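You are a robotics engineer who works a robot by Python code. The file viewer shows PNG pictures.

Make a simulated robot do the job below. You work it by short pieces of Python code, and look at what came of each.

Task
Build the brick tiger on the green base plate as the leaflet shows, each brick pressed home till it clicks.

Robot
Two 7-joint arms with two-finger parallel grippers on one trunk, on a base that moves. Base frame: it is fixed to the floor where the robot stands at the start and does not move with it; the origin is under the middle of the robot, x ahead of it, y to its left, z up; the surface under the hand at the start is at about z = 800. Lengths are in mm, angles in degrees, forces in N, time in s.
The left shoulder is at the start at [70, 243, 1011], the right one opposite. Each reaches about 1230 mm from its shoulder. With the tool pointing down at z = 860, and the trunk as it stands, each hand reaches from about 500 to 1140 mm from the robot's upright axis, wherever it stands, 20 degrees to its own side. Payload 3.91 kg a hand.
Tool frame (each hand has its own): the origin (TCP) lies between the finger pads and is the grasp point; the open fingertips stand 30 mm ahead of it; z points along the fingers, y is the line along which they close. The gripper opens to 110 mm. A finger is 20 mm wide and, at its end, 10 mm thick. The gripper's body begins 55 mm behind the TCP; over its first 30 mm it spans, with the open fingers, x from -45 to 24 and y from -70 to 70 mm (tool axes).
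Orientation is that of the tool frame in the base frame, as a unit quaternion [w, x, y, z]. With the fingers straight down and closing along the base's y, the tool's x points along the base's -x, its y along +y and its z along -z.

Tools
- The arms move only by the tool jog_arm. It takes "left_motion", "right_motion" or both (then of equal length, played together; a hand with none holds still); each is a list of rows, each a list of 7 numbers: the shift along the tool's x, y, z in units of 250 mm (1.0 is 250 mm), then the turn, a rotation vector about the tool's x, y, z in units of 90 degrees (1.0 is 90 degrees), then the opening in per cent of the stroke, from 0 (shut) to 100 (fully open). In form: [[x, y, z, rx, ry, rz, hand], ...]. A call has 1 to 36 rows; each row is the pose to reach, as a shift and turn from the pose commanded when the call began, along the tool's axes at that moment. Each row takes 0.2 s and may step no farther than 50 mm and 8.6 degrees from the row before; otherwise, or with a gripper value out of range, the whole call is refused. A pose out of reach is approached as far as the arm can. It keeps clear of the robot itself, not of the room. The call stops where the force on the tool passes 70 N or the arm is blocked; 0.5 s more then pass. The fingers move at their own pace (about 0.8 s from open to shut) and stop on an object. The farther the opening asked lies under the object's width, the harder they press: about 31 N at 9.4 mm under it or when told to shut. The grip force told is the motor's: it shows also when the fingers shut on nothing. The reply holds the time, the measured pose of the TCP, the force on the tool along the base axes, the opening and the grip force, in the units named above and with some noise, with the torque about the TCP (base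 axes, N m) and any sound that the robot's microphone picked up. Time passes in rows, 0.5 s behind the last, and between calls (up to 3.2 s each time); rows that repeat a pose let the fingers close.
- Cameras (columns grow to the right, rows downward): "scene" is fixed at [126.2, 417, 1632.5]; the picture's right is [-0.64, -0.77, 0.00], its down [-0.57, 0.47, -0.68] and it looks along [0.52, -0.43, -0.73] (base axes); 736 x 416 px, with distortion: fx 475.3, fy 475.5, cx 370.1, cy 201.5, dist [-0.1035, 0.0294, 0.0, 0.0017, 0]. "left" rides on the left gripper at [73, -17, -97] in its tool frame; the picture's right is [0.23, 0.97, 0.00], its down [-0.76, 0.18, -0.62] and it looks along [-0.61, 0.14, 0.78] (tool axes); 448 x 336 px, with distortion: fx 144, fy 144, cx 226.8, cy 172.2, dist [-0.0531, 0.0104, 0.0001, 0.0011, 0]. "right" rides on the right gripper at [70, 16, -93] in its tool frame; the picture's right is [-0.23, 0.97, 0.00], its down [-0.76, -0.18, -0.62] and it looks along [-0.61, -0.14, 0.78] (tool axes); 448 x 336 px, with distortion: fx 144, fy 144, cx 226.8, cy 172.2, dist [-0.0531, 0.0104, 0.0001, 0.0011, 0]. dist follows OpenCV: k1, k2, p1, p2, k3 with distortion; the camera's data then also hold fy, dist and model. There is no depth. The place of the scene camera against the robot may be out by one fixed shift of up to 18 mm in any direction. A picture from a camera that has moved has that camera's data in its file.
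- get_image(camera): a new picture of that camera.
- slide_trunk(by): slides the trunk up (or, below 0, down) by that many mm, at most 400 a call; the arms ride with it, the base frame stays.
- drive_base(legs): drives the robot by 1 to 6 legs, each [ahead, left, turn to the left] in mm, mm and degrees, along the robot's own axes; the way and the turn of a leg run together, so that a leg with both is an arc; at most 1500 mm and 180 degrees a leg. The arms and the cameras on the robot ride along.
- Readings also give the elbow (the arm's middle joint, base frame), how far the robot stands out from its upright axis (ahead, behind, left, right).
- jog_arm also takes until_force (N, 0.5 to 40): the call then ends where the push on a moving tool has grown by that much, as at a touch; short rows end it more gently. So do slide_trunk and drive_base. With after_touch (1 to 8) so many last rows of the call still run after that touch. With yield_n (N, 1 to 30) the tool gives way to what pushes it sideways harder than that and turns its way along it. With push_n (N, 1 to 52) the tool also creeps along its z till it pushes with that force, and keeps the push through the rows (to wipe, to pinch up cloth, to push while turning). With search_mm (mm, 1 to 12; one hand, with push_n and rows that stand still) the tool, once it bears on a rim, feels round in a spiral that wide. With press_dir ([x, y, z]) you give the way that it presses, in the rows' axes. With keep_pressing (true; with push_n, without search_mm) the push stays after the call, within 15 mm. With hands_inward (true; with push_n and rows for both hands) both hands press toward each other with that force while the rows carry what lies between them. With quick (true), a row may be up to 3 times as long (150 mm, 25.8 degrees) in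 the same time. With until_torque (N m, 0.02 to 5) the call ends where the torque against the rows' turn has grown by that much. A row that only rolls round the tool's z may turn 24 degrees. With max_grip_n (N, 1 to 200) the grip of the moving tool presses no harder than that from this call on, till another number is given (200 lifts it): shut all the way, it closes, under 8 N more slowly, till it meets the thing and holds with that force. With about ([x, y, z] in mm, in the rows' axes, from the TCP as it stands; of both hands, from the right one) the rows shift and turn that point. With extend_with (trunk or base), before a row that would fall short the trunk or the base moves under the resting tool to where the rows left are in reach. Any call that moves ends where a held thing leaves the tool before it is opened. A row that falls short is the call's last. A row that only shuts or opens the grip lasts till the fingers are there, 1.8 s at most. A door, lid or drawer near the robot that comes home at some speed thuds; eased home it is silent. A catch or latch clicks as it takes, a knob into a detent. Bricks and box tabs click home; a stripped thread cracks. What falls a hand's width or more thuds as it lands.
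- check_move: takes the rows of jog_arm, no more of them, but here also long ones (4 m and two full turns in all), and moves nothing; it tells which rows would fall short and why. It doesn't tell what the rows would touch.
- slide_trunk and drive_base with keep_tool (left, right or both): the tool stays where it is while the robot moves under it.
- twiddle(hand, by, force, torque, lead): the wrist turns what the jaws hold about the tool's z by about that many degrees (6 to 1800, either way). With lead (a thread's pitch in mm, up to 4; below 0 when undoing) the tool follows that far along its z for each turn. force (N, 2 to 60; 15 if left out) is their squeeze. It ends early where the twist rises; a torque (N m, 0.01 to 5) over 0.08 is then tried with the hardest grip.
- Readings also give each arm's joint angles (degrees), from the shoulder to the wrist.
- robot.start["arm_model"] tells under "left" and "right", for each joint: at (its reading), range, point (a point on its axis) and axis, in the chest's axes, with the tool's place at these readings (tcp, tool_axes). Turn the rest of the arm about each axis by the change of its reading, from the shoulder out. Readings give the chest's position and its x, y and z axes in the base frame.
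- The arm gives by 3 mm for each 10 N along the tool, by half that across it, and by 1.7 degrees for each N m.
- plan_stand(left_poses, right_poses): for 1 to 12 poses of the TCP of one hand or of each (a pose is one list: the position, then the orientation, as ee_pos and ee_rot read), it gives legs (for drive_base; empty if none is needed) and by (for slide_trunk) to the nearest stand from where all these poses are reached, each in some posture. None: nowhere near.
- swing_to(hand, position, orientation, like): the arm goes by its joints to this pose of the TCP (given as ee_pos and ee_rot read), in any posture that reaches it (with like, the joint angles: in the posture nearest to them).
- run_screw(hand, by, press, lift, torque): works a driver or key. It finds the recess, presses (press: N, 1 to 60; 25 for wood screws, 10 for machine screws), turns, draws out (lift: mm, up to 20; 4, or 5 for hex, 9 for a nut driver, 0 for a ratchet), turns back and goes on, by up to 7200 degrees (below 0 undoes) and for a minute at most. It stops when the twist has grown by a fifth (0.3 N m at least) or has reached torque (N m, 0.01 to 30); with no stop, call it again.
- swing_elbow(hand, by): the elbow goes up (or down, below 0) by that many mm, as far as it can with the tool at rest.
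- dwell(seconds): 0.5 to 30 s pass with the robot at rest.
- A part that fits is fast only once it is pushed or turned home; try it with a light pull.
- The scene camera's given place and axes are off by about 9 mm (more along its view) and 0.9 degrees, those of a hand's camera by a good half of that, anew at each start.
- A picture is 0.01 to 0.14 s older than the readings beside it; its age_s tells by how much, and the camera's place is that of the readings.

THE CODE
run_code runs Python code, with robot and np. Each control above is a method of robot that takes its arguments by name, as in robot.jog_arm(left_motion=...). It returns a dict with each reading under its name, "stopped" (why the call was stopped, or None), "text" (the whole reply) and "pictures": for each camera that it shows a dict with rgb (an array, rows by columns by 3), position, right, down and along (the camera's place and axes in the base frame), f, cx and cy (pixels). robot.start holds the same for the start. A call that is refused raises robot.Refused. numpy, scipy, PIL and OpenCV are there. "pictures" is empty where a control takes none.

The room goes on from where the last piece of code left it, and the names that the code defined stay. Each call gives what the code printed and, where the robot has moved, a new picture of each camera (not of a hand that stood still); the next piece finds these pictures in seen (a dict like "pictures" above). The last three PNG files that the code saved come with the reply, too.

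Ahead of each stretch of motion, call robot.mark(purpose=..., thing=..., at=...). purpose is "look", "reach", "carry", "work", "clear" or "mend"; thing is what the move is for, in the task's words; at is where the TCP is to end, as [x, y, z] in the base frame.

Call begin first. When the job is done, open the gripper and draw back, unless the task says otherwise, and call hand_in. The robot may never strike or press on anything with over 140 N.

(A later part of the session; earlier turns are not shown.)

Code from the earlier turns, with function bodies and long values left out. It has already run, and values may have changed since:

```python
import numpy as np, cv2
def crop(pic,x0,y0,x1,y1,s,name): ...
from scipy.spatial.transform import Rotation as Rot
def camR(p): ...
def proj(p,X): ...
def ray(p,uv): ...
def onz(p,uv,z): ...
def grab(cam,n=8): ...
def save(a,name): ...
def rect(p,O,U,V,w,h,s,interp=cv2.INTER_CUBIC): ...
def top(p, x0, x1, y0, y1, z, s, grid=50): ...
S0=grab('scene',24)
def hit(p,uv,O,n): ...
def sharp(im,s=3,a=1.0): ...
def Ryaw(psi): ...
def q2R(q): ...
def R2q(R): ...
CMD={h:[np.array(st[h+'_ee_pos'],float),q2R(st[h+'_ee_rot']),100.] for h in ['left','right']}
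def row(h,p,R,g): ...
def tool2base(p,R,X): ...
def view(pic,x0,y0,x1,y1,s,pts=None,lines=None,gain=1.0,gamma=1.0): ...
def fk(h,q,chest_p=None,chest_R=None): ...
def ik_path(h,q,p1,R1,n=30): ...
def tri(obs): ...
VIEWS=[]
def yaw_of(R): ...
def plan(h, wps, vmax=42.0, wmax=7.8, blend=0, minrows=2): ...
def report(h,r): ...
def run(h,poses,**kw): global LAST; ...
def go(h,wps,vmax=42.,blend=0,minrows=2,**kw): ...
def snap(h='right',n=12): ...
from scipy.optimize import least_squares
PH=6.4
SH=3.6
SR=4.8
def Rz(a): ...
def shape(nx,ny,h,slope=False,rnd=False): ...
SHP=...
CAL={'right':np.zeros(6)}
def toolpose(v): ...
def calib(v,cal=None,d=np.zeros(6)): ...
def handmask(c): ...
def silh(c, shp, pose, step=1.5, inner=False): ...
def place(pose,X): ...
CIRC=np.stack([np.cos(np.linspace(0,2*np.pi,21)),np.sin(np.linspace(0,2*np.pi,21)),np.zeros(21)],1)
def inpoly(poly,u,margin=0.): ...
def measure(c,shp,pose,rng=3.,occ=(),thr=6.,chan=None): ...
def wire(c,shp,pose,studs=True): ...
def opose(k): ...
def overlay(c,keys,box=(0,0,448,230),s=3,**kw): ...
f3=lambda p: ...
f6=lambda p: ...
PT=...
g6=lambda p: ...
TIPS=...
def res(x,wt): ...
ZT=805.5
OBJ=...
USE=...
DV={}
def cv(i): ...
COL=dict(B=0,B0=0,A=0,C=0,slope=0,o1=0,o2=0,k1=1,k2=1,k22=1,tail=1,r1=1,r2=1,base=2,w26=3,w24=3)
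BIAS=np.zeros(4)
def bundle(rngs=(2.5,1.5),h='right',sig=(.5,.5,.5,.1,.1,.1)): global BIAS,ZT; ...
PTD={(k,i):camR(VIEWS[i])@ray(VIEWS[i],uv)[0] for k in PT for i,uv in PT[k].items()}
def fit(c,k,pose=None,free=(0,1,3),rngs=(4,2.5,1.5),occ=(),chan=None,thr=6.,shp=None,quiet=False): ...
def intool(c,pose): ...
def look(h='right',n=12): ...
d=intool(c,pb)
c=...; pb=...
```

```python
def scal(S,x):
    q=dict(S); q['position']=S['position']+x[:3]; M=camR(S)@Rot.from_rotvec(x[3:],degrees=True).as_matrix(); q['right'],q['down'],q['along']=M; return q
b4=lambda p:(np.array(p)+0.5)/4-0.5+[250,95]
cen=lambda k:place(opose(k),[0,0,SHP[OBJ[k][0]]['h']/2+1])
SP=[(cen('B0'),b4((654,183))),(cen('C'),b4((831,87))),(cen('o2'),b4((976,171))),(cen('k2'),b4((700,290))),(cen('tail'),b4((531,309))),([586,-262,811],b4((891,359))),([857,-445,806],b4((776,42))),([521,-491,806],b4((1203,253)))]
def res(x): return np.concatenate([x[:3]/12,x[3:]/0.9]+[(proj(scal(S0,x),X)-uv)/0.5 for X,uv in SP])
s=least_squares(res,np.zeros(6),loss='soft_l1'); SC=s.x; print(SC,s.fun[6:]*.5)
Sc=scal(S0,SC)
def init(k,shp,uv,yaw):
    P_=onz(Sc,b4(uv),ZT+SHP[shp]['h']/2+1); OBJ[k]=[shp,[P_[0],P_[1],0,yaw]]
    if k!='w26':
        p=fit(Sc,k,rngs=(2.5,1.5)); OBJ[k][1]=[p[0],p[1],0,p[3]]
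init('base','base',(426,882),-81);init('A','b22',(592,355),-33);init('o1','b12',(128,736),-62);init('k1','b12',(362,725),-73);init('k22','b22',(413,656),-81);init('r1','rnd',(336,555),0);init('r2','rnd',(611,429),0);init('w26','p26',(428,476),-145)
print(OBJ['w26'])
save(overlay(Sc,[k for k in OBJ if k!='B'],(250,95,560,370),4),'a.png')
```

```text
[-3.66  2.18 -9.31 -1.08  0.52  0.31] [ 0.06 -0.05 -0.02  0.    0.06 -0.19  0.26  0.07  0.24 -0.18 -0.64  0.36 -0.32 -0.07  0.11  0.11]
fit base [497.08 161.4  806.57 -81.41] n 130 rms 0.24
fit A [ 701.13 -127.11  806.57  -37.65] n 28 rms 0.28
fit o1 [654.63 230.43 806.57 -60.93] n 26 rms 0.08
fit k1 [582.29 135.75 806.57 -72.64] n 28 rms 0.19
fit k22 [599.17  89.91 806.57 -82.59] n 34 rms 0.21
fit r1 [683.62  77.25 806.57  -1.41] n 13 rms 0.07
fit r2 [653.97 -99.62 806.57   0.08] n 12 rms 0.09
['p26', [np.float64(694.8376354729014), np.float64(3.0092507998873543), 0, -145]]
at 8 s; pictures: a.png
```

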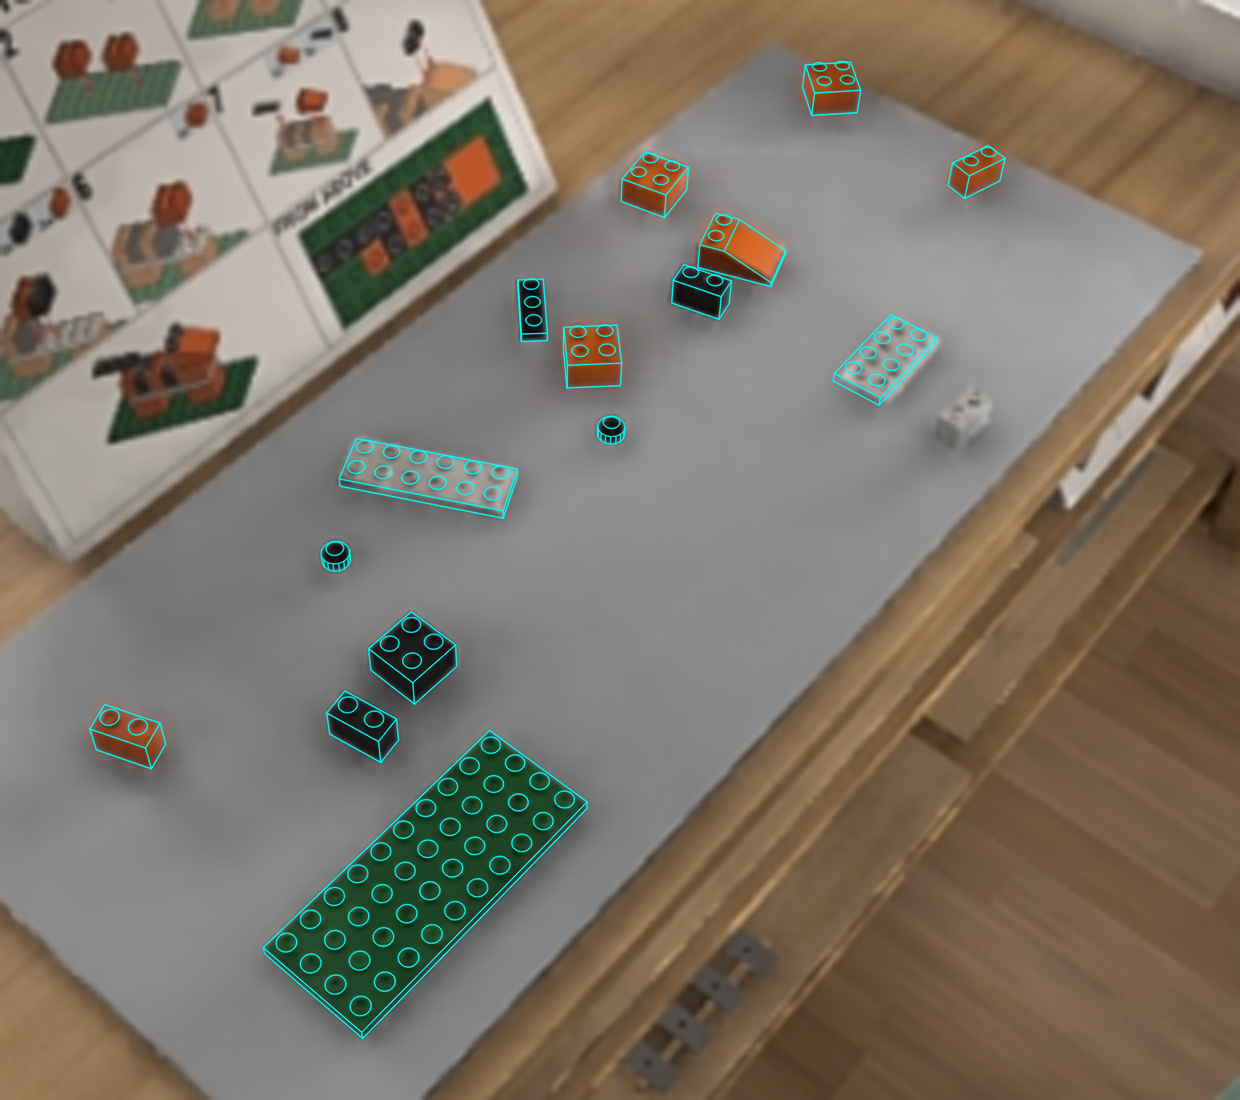

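```python
def onbase(x,y,z): return place(opose('base'),[x,y,z])
T=onbase(32,0,PH); yb=OBJ['base'][1][3]
robot.mark(purpose='carry',thing='orange 2x2 brick (front leg)',at=[T[0],T[1],T[2]+36.3])
p=CMD['right'][0]
r=go('right',[([p[0],p[1],890],-67.7,18),([T[0],T[1],893],yb,18),([T[0],T[1],868],yb,18)],blend=18)
c=look(); pb=fit(c,'base',rngs=(6,4,2.5,1.5))
save(view(c,100,0,380,220,5,lines=wire(c,SHP['base'],pb)),'a.png')
save(view(c,100,0,380,220,5,gamma=0.7),'b.png')
print(r['right_elbow'],r['right_joint angles'])
```

```text
t 11.4 stop None pos [501.8, 129.8, 867.1] cmd [501.86 129.76 868.  ] yaw -81.65 tilt [-0.16 -0.01] F [-1.0, -1.5, -0.2] T [-0.01, -0.04, 0.03] w 30.7 30.7
  > right joints allow a turn about the tool's z of: [160.0, -170.0]
view 6 cam in tool [ 68.57  16.07 -93.23] rot [ 27.5   34.51 -98.57]
fit base [496.7  162.02 806.57 -81.55] n 199 rms 0.59
[600.4, -362.4, 1047.2] [93.7, 16.6, -86.9, 123.0, -85.2, 91.5, 8.0]
at 11 s; pictures: scene, right, a.png, b.png
```

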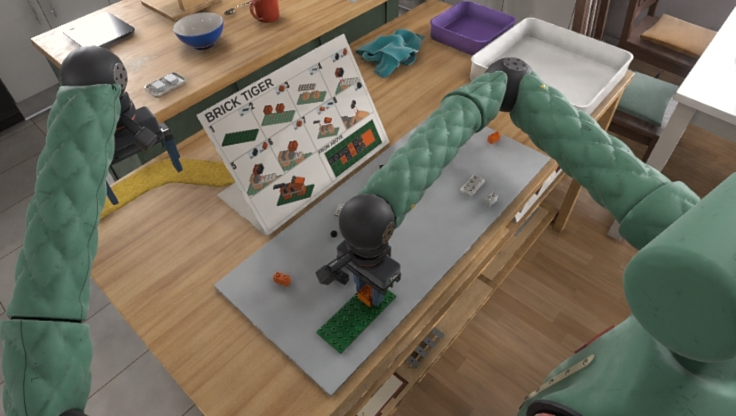

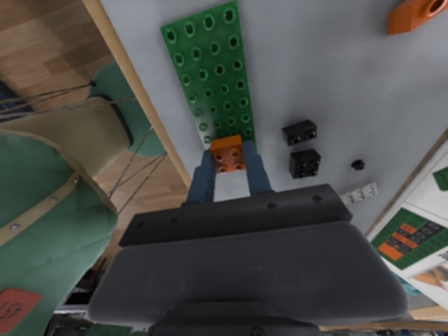

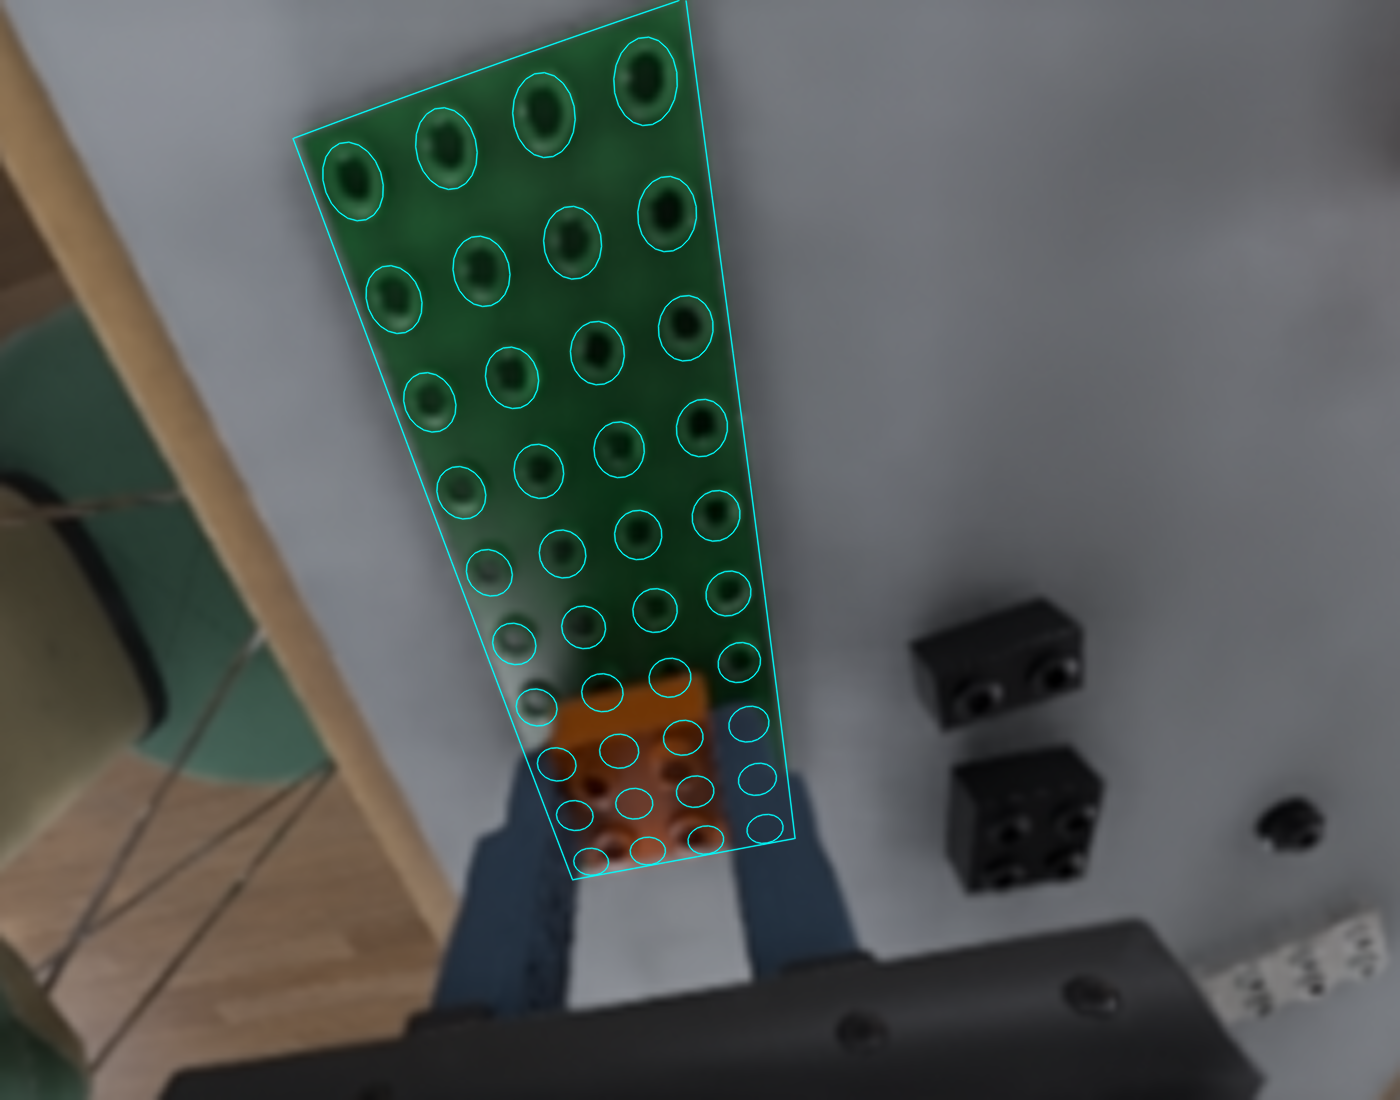

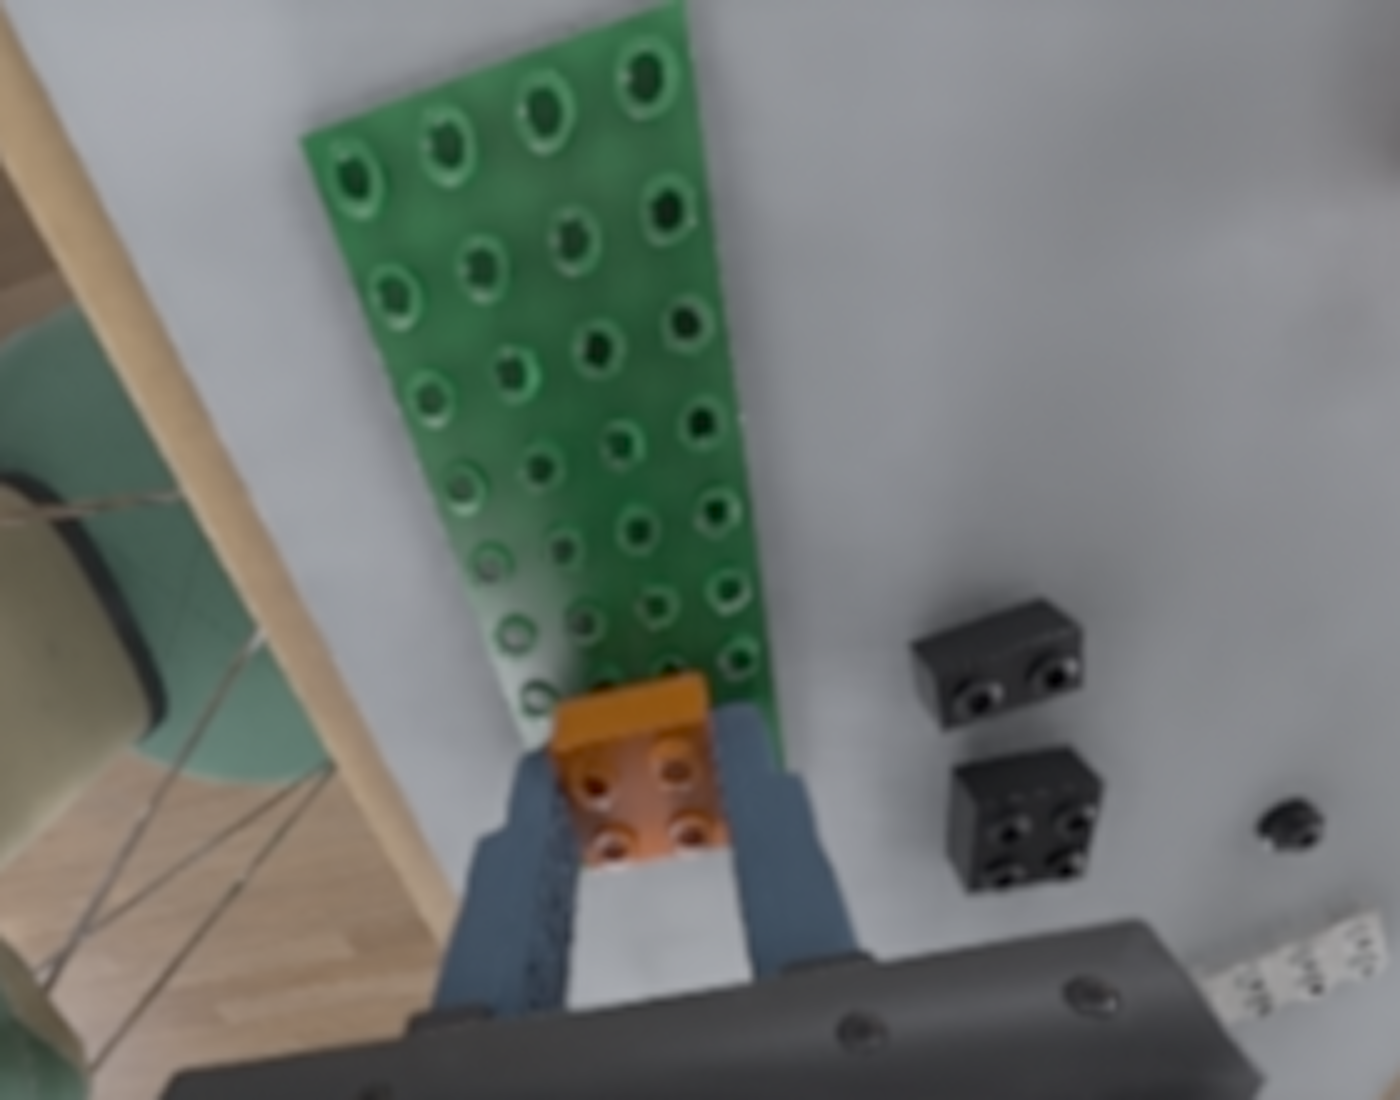

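```python
def studfind(c,P_,rng=2.5,s=8):
    W=rng+6.0
    im=rect(c,np.array(P_)+[-W,-W,0],[1,0,0],[0,1,0],2*W+1/s,2*W+1/s,s)
    g=np.log(im@np.array([.3,.59,.11])+10).astype(np.float32)
    gx=cv2.Sobel(g,cv2.CV_32F,1,0,ksize=5);gy=cv2.Sobel(g,cv2.CV_32F,0,1,ksize=5); m=np.hypot(gx,gy); m0=np.percentile(m,70)
    gx/=m+m0; gy/=m+m0
    n=int(6*s); yy,xx=np.mgrid[-n:n+1,-n:n+1]/s; rr=np.hypot(xx,yy)+1e-6
    w=np.exp(-0.5*((rr-2.8)/0.6)**2)/2.8-0.6*np.exp(-0.5*((rr-4.9)/0.5)**2)/4.9
    sc=cv2.matchTemplate(gx,(w*xx/rr).astype(np.float32),cv2.TM_CCORR)+cv2.matchTemplate(gy,(w*yy/rr).astype(np.float32),cv2.TM_CCORR)
    j,i=np.unravel_index(sc.argmax(),sc.shape)
    return np.array(P_)+[i/s-rng,j/s-rng,0],sc.max()/np.abs(w).sum()
def studobs(c,pose,studs,occ=(),thr=0.15,rng=2.5):
    m=handmask(c); X=[];Uv=[]
    for s_ in studs:
        P_=place(pose,s_+[0,0,SH]); ring=proj(c,P_+CIRC*SR)
        if ring.min()<1 or ring[:,0].max()>446 or ring[:,1].max()>334: continue
        if m[ring[:,1].astype(int),ring[:,0].astype(int)].mean()>0.15: continue
        if any(inpoly(proj(c,place(po,sh['V'])),ring,0.5).mean()>0.15 for sh,po in occ): continue
        Q,sc=studfind(c,P_,rng)
        if sc>thr: X.append(s_+[0,0,SH]);Uv.append(proj(c,Q))
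    return np.array(X).reshape(-1,3),np.array(Uv).reshape(-1,2)
def fitstuds(c,pose,studs,free=(0,1,2,3),occ=(),rng=2.5):
    pose=np.array(pose,float); free=list(free)
    for it in range(2):
        X,Uv=studobs(c,pose,studs,occ,rng=rng)
        def res(x):
            q=pose.copy();q[free]=x; return (proj(c,place(q,X))-Uv).ravel()
        s=least_squares(res,pose[free],loss='soft_l1',f_scale=0.3); pose[free]=s.x
    print('studs',pose,len(X),'rms %.2f'%np.sqrt(np.mean(s.fun**2))); return pose
def held(c,d):
    p,R=c['tool']; return np.r_[p+R@np.array(d[:3],float),yaw_of(R)+(d[3] if len(d)>3 else 0)]
hb=held(c,[0,0,36.3]); occ=[(SHP['b22'],hb)]
p1=fit(c,'base',pb,free=(0,1,2,3),occ=occ)
p2=fitstuds(c,p1,SHP['base']['studs'],occ=occ)
for k in ['k1','k22','o1','r1']: fit(c,k,free=(0,1,2,3)); fit(c,k)
h1=fit(c,'B',hb); h2=fitstuds(c,hb,SHP['b22']['studs'],free=(0,1,3)); print(intool(c,h1),intool(c,h2))
print(c['tool'][0])
save(view(c,130,0,330,200,6,lines=wire(c,SHP['base'],p2)+wire(c,SHP['b22'],h2),gamma=0.7),'a.png')
```

```text
fit base [496.68 162.71 803.29 -81.47] n 198 rms 0.24
code20:5: RuntimeWarning: invalid value encountered in log
  g=np.log(im@np.array([.3,.59,.11])+10).astype(np.float32)
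studs [496.9  162.47 806.11 -81.48] 24 rms 0.40
fit k1 [582.04 136.97 807.09 -73.53] n 60 rms 0.15
fit k1 [582.29 136.74 806.57 -73.51] n 60 rms 0.16
fit k22 [598.94  90.85 806.76 -82.6 ] n 56 rms 0.14
fit k22 [599.04  90.72 806.57 -82.63] n 56 rms 0.14
fit o1 [657.08 233.05 803.43 -54.92] n 78 rms 0.48
fit o1 [654.79 232.52 806.57 -57.27] n 75 rms 0.50
fit r1 [685.25  77.05 805.6   -6.7 ] n 14 rms 0.14
fit r1 [684.18  77.86 806.57 -11.94] n 13 rms 0.13
fit B [501.47 129.41 831.09 -81.85] n 34 rms 0.25
studs [500.91 128.34 831.09 -80.93] 2 rms 0.11
[ 0.17 -0.03 36.3  -0.31] [-0.8  -0.74 36.3   0.61]
[501.63 129.25 867.39]
at 11 s; pictures: a.png
```

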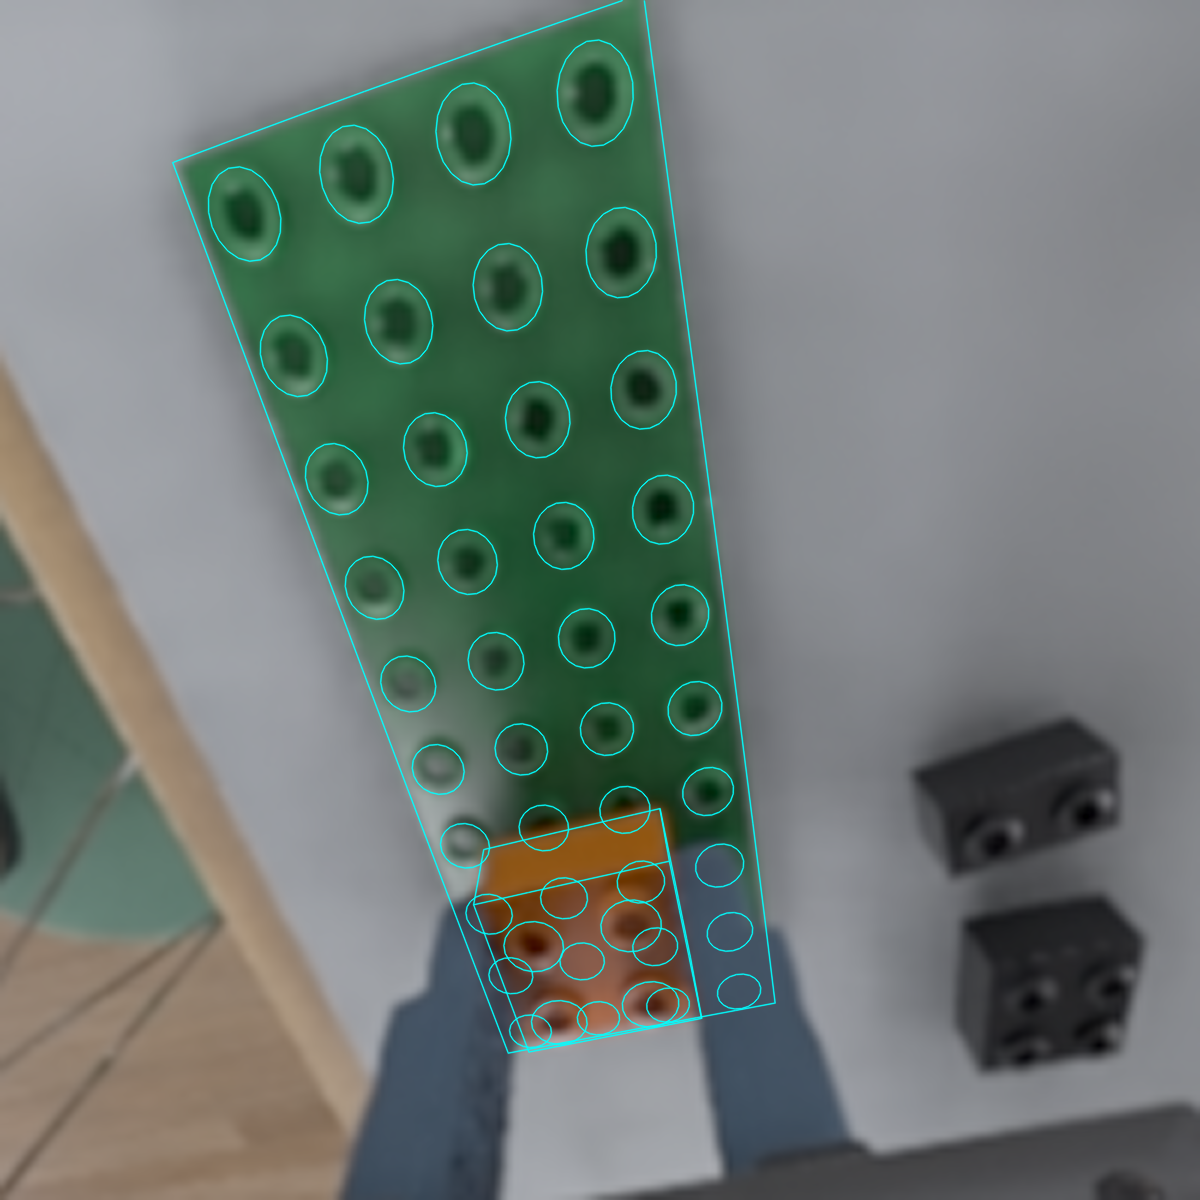

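```python
import warnings; warnings.filterwarnings('ignore')
BIAS[2]=-0.45
_rect=rect
def rect(*a,**k): return np.maximum(_rect(*a,**k),0)
def fitbase(c,occ=(),z=None):
    fr=(0,1,2,3)
    p1=fit(c,'base',free=fr,occ=occ); p2=fitstuds(c,p1,SHP['base']['studs'],occ=occ,free=fr)
    return (p1+p2)/2
pb=fitbase(c,occ); OBJ['base'][1]=[pb[0],pb[1],0,pb[3]]
T=place(pb,[32,0,PH]); d=T-hb[:3]; print(d)
p=CMD['right'][0]+d+[0,0,7.5]
r=go('right',[(p,yaw_of(CMD['right'][1])+pb[3]-hb[3],18)],vmax=10)
c=look(); hb=held(c,[0,0,36.3]); occ=[(SHP['b22'],hb)]; pb=fitbase(c,occ); print('delta',place(pb,[32,0,PH])-hb[:3],pb[3]-hb[3])
save(view(c,130,0,330,200,6,lines=wire(c,SHP['base'],pb)+wire(c,SHP['b22'],hb),gamma=0.7),'a.png')
```

```text
fit base [496.92 162.53 805.5  -81.45] n 196 rms 0.17
studs [496.89 162.5  806.18 -81.5 ] 25 rms 0.38
[  0.12   1.62 -18.85]
t 12.2 stop None pos [502.0, 132.0, 856.2] cmd [501.98 131.39 856.65] yaw -81.65 tilt [-0.07 -0.09] F [0.7, -0.1, 0.2] T [0.01, 0.03, 0.02] w 30.7 31.4
  > right joints allow a turn about the tool's z of: [160.0, -170.0]
view 7 cam in tool [ 70.05  16.22 -93.62] rot [ 27.48  34.5  -98.48]
fit base [496.49 163.42 805.75 -81.45] n 208 rms 0.15
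studs [496.55 163.48 806.42 -81.4 ] 26 rms 0.35
delta [-0.46 -0.33 -7.89] 0.06015951404863529
at 12 s; pictures: scene, right, a.png
```

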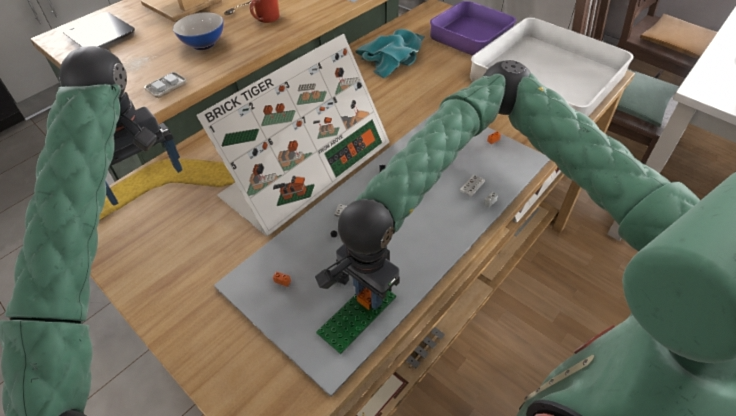

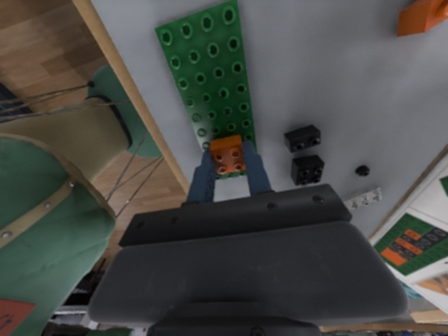

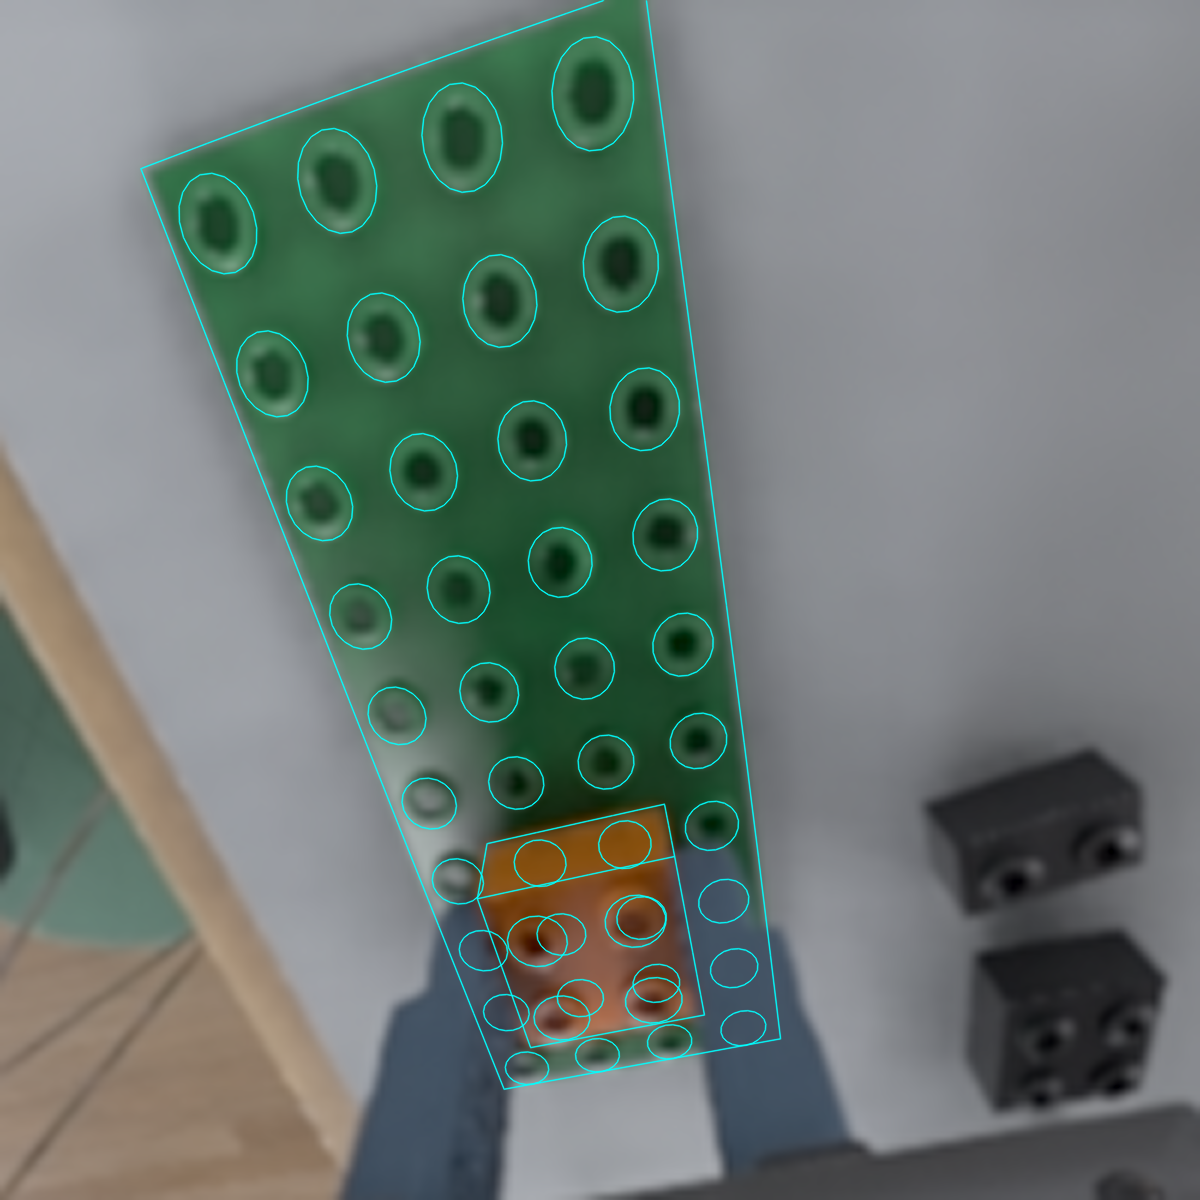

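```python
def press(h,F,dxy=(0,0),n=7,dyaw=0.,**kw):
    p,R,g=CMD[h]; p=p+[dxy[0],dxy[1],0]; R=Rz(dyaw)@R
    r=run(h,[(p,R,g)]*n,push_n=F,**kw)
    CMD[h][0][2]=r[h+'_ee_pos'][2]
    if 'search_mm' in kw: CMD[h][0][:2]=r[h+'_ee_pos'][:2]
    return r
robot.mark(purpose='work',thing='orange 2x2 brick (front leg)',at=[501.5,131.3,848.3])
r=press('right',25,(-0.35,-0.25))
c=look(); pb=fitbase(c,occ); hb=fit(c,'B',held(c,[0,0,36.3]),free=(2,),chan=(1,-0.7,-0.3)); print(intool(c,hb), hb[2]-pb[2])
save(view(c,170,90,290,190,8,gamma=0.7),'a.png')
```

```text
t 13.7 stop None pos [501.3, 132.3, 854.1] cmd [501.63 131.14 856.65] yaw -81.56 tilt [0.06 0.25] F [-0.2, 1.1, 24.1] T [0.08, 0.04, 0.01] w 30.7 30.5
  > right joints allow a turn about the tool's z of: [160.0, -170.0]
view 8 cam in tool [ 69.2   16.03 -92.19] rot [ 27.32  34.61 -98.69]
fit base [495.31 163.62 805.67 -81.52] n 209 rms 0.15
studs [495.43 163.62 806.06 -81.4 ] 24 rms 0.37
fit B [500.92 132.27 817.81 -81.56] n 35 rms 0.35
[ 0.    0.   36.03  0.  ] 11.946768925821857
at 14 s; pictures: scene, a.png
```

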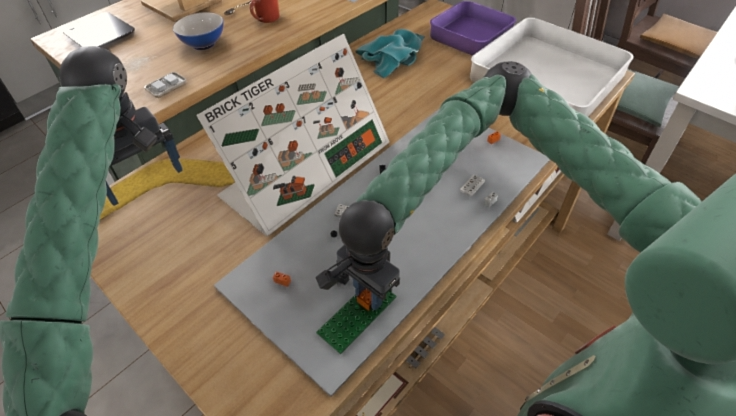

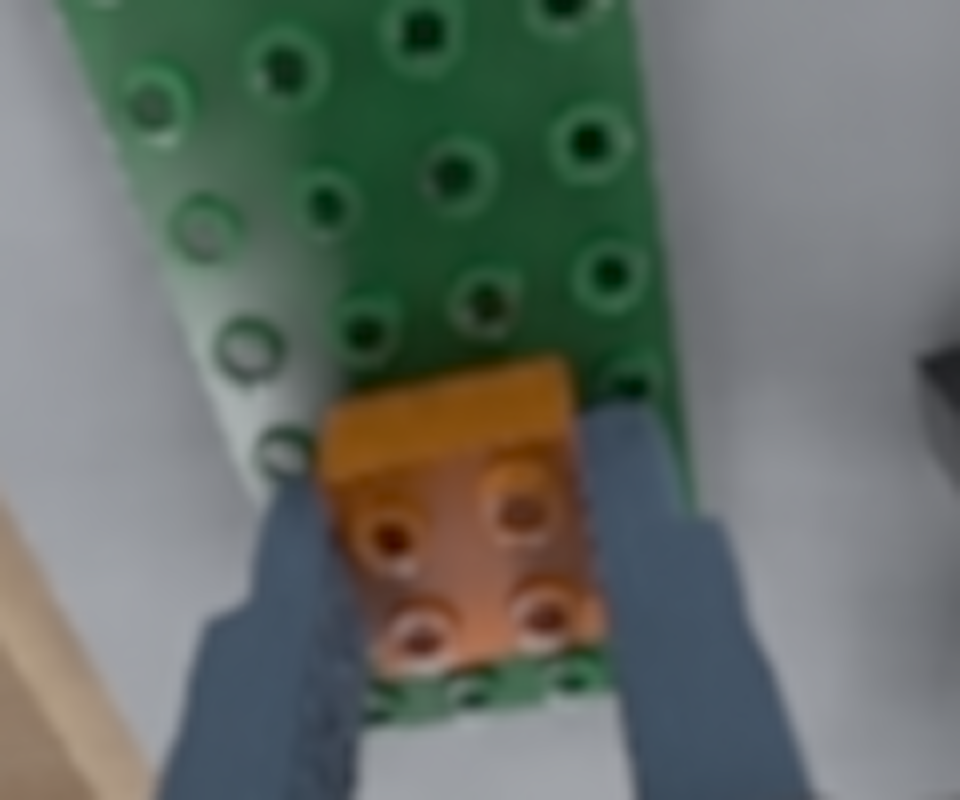

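```python
r=press('right',32,n=3,search_mm=3)
c=look(); pb=fitbase(c,occ); hb=fit(c,'B',held(c,[0,0,36.3]),free=(2,),chan=(1,-0.7,-0.3)); print(intool(c,hb), hb[2]-pb[2], 'target in tool',intool(c,np.r_[place(pb,[32,0,PH]),pb[3]]))
save(view(c,170,90,290,190,8,gamma=0.7),'a.png')
```

```text
t 27.4 stop stopped in row 3 (right hand): it sank and bears again, or is held from two sides; the commanded pose is now the measured one pos [503.6, 132.8, 849.7] cmd [501.63 131.14 854.1 ] yaw -81.56 tilt [ 0.01 -0.16] F [0.7, 0.0, 1.1] T [0.01, -0.02, -0.04] w 30.7 31.1
  > right joints allow a turn about the tool's z of: [160.0, -170.0]
  > the right tool went since the first touch: [1.7, 1.2, -3.9]
  > heard: click
  > stopped in row 3 (right hand): it sank and bears again, or is held from two sides; the commanded pose is now the measured one
view 9 cam in tool [ 68.9  15.6 -92.4] rot [ 27.41  34.42 -98.71]
fit base [498.12 162.92 804.95 -81.75] n 206 rms 0.18
studs [498.13 162.91 805.31 -81.74] 24 rms 0.41
fit B [503.18 132.39 813.41 -81.52] n 35 rms 0.25
[-0.    0.   36.11  0.  ] 8.281748628396713 target in tool [-1.06 -0.62 37.99 -0.22]
at 28 s; pictures: scene, right, a.png
```

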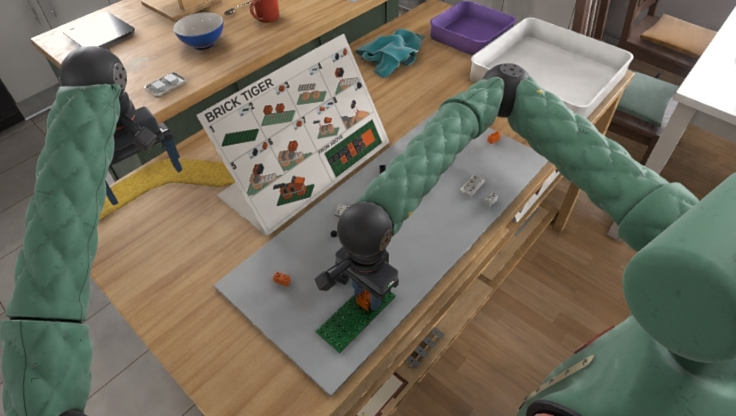

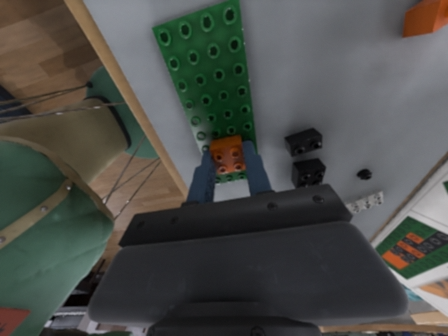

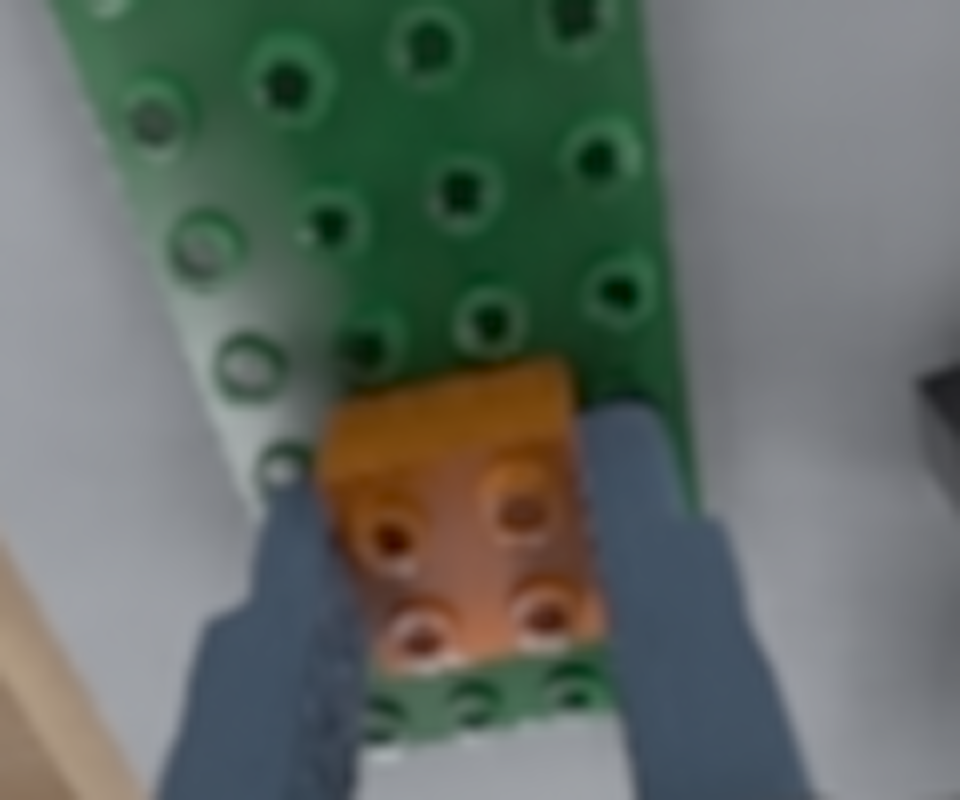

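```python
for i in [6,7,8,9]:
    c=cv(i); occ=[(SHP['b22'],held(c,[0,0,36.3]))]
    b=fit(c,'base',free=(0,1,2,3),occ=occ,quiet=True); 
    ks_=[fit(c,k,np.r_[opose(k)[:2],b[2],opose(k)[3]],quiet=True) for k in ['k1','k22']]
    print(i,b,'tool',c['tool'][0],'cmd',VIEWS[i]['cmd_p'],'k rel',ks_[0][:2]-b[:2],ks_[1][:2]-b[:2], 'k',ks_[0][:2])
S2=scal(grab('scene',16),SC)
save(np.hstack([view(Sc,300,260,410,370,6),view(S2,300,260,410,370,6)]),'a.png')
print(r['text'])
```

```text
6 [496.92 162.53 805.5  -81.45] tool [501.63 129.25 867.39] cmd [501.86 129.76 868.  ] k rel [ 85.94 -26.27] [102.74 -72.53] k [582.86 136.26]
7 [496.49 163.42 805.75 -81.45] tool [501.82 132.19 856.68] cmd [501.98 131.39 856.65] k rel [ 85.94 -26.26] [102.82 -72.49] k [582.43 137.16]
8 [495.31 163.62 805.67 -81.52] tool [500.93 132.09 853.85] cmd [501.63 131.14 854.1 ] k rel [ 86.15 -26.31] [102.91 -72.48] k [581.46 137.3 ]
9 [498.12 162.92 804.95 -81.75] tool [503.15 132.44 849.52] cmd [503.6 132.8 849.7] k rel [ 84.51 -26.71] [101.34 -73.06] k [582.63 136.21]
time_s: 27.4
left_ee_pos: [821.4, 366.4, 1083.6]
left_ee_rot: [0.0, 0.0, 1.0, 0.0]
left_force: [0.4, 0.3, 0.5]
left_mean force: [0.04, 0.1, 0.08]
left_torque: [-0.03, -0.04, -0.02]
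left_gripper_width: 109.8
left_finger_force: 0.0
left_joint angles: [96.7, 49.3, -69.6, 88.6, 93.7, -115.3, 40.8]
left_elbow: [446.9, 631.9, 1067.4]
right_ee_pos: [503.6, 132.8, 849.7]
right_ee_rot: [0.001, 0.653, 0.757, -0.001]
right_force: [0.7, 0.0, 1.1]
right_mean force: [0.01, -0.09, 9.14]
right_torque: [0.01, -0.02, -0.04]
right_gripper_width: 30.7
right_finger_force: 31.1
right_joint angles: [92.3, 16.3, -87.7, 122.7, -87.2, 91.4, 7.9]
right_elbow: [600.8, -360.4, 1030.4]
right joints allow a turn about the tool's z of: [160.0, -170.0]
the right tool went since the first touch: [1.7, 1.2, -3.9]
trunk travel left (down, up): [-456.0, 484.0]
robot x, y, heading: [1.1, 0.2, -0.2]
stands out: [888.0, 270.0, 727.0, 432.0]
chest position: [10.9, 4.3, 1010.0]
chest axes: [[0.9999, -0.0001, -0.0103], [0.0, 1.0, -0.003], [0.0103, 0.003, 0.9999]]
heard: click
stopped in row 3 (right hand): it sank and bears again, or is held from two sides; the commanded pose is now the measured one
at 28 s; pictures: a.png
```

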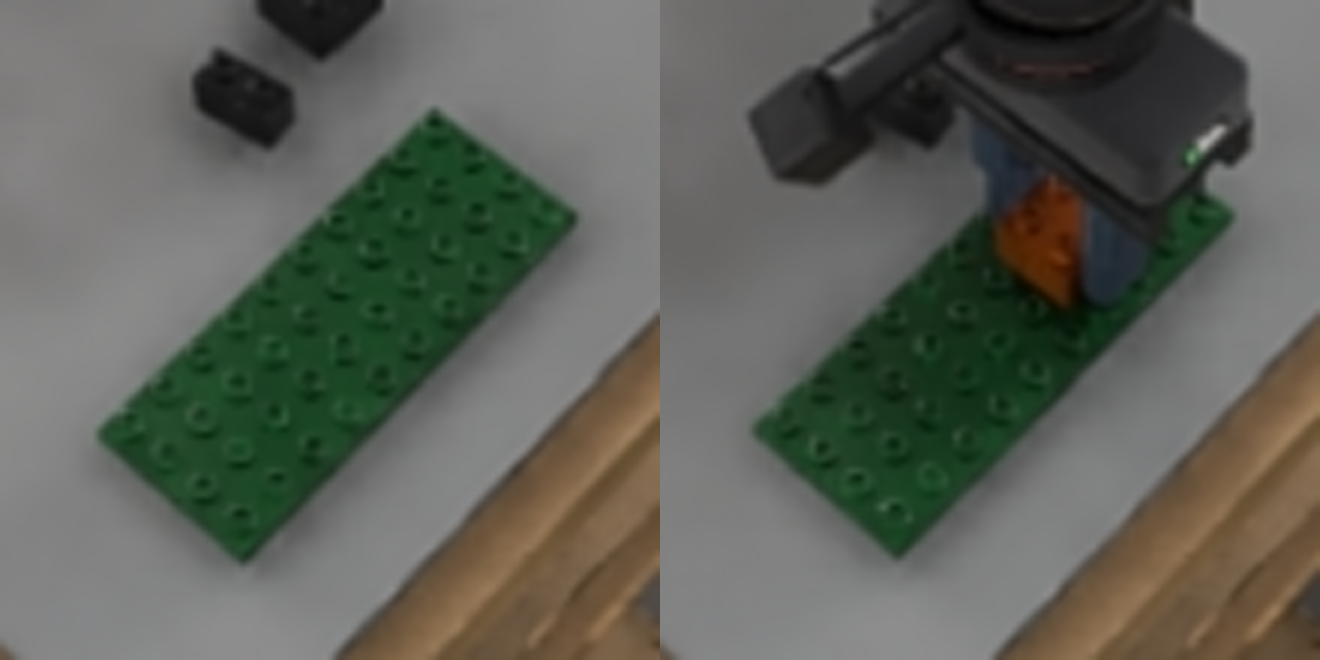

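```python
FLIP=np.diag([-1.,1,-1])
def heldpose(c,d):
    p,R=c['tool']; return (p+R@np.array(d[:3],float),R@FLIP)
def fitheld(c,k,d,free=(0,),chan=None,rngs=(2.5,1.5),occ=()):
    d=np.array(d,float); free=list(free); shp=SHP[OBJ[k][0]]
    for rng in rngs:
        X,u,n=measure(c,shp,heldpose(c,d),rng,occ,4.,chan)
        def res(x):
            q=d.copy(); q[free]=x; return ((proj(c,place(heldpose(c,q),X))-u)*n).sum(1)+BIAS[COL[k]]
        s=least_squares(res,d[free],loss='soft_l1',f_scale=0.5); d[free]=s.x
    up=n[:,1]<0
    print('held',k,d,len(X),'rms %.2f'%np.sqrt(np.mean(s.fun**2)),'front/back %.2f %.2f'%(s.fun[up].mean(),s.fun[~up].mean())); return d
OR=(1,-0.7,-0.3)
for i in [5,6,7,8,9]:
    fitheld(cv(i),'B',[-1,-0.6,38]); fitheld(cv(i),'B',[-1,-0.6,38],chan=OR)
def resync(h='right'):
    p,R=VIEWS[-1]['tp']; CMD[h][0]=p.copy(); CMD[h][1]=R.copy()
resync()
OBJ['base'][1]=[pb[0],pb[1],0,pb[3]]
for k,q in [('k1',[582.4,136.7,0,-73.5]),('k22',[599.1,90.7,0,-82.6]),('o1',[654.8,232,0,-58]),('r1',[684,77.8,0,0])]: OBJ[k][1]=q
ZG=805.0
def leave_to(k,psi,what,w_rel=44,w=50,zh=868,zc=None,off=0.,zg=843):
    p,R,g=CMD['right']; P_=np.array(opose(k)[:3])+Rz(psi)@[off,0,0]
    zc=max(p[2]+32,885) if zc is None else zc
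    robot.mark(purpose='clear',thing='placed brick',at=[p[0],p[1],zc])
    run('right',[(p,R,w_rel/1.1)])
    robot.mark(purpose='reach',thing=what,at=[P_[0],P_[1],zg])
    return go('right',[([p[0],p[1],zc],R,w_rel),([P_[0],P_[1],max(zh+15,min(zc,900))],psi,w),([P_[0],P_[1],zh],psi,w)],blend=14)
r=leave_to('A',-37.6,'orange 2x2 brick (hind leg)')
c=look(); pa=fit(c,'A'); print(intool(c,pa))
for k in ['r2','k2','tail']: print(opose(k)); fit(c,k)
save(view(c,60,0,380,220,4,lines=wire(c,SHP['b22'],pa)+wire(c,SHP['p26'],opose('w26'))),'a.png')
```

```text
held B [-1.27 -0.6  38.  ] 33 rms 0.20 front/back 0.05 0.16
held B [-1.31 -0.6  38.  ] 34 rms 0.15 front/back -0.08 -0.17
held B [-0.68 -0.6  38.  ] 35 rms 0.28 front/back -0.03 0.07
held B [-0.7 -0.6 38. ] 35 rms 0.37 front/back -0.19 -0.45
held B [-0.82 -0.6  38.  ] 35 rms 0.48 front/back -0.25 -0.72
held B [-0.88 -0.6  38.  ] 34 rms 0.57 front/back -0.24 -0.94
held B [-0.95 -0.6  38.  ] 34 rms 0.51 front/back -0.22 -0.83
held B [-0.84 -0.6  38.  ] 34 rms 0.61 front/back -0.23 -1.02
held B [-1.13 -0.6  38.  ] 34 rms 0.44 front/back -0.21 -0.68
held B [-0.89 -0.6  38.  ] 34 rms 0.48 front/back -0.22 -0.76
t 28.1 stop None pos [503.4, 132.6, 849.7] cmd [503.15 132.44 849.52] yaw -81.56 tilt [ 0.01 -0.16] F [0.3, -0.3, 1.9] T [0.01, 0.0, 0.02] w 43.9 0.0
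  > right joints allow a turn about the tool's z of: [160.0, -170.0]
  > heard: pop
t 30.8 stop None pos [700.8, -126.8, 867.9] cmd [ 701.13 -127.11  868.  ] yaw -37.56 tilt [-0.11  0.04] F [1.0, 0.0, -0.5] T [-0.01, 0.0, -0.02] w 49.7 0.0
  > right joints allow a turn about the tool's z of: [240.0, -100.0]
view 10 cam in tool [ 69.36  14.61 -91.88] rot [ 27.39  34.59 -98.89]
fit A [ 700.3  -127.55  806.57  -37.01] n 69 rms 0.36
[-0.12  0.25 60.92  0.66]
[np.float64(653.9727079273716), np.float64(-99.62271299743658), np.float64(806.5710750144295), np.float64(0.07876980784978238)]
fit r2 [ 652.89 -100.27  806.57    5.34] n 18 rms 0.16
[np.float64(698.3602267894169), np.float64(-215.04032773497238), np.float64(806.5710750144295), np.float64(-68.09157789896867)]
fit k2 [ 698.36 -215.04  806.57  -68.09] n 0 rms 0.00
[np.float64(759.4135164173207), np.float64(-130.6498259949619), np.float64(806.5710750144295), np.float64(-38.07908715765095)]
fit tail [ 757.18 -131.43  806.57  -35.81] n 3 rms 0.04
at 31 s; pictures: scene, right, a.png
```

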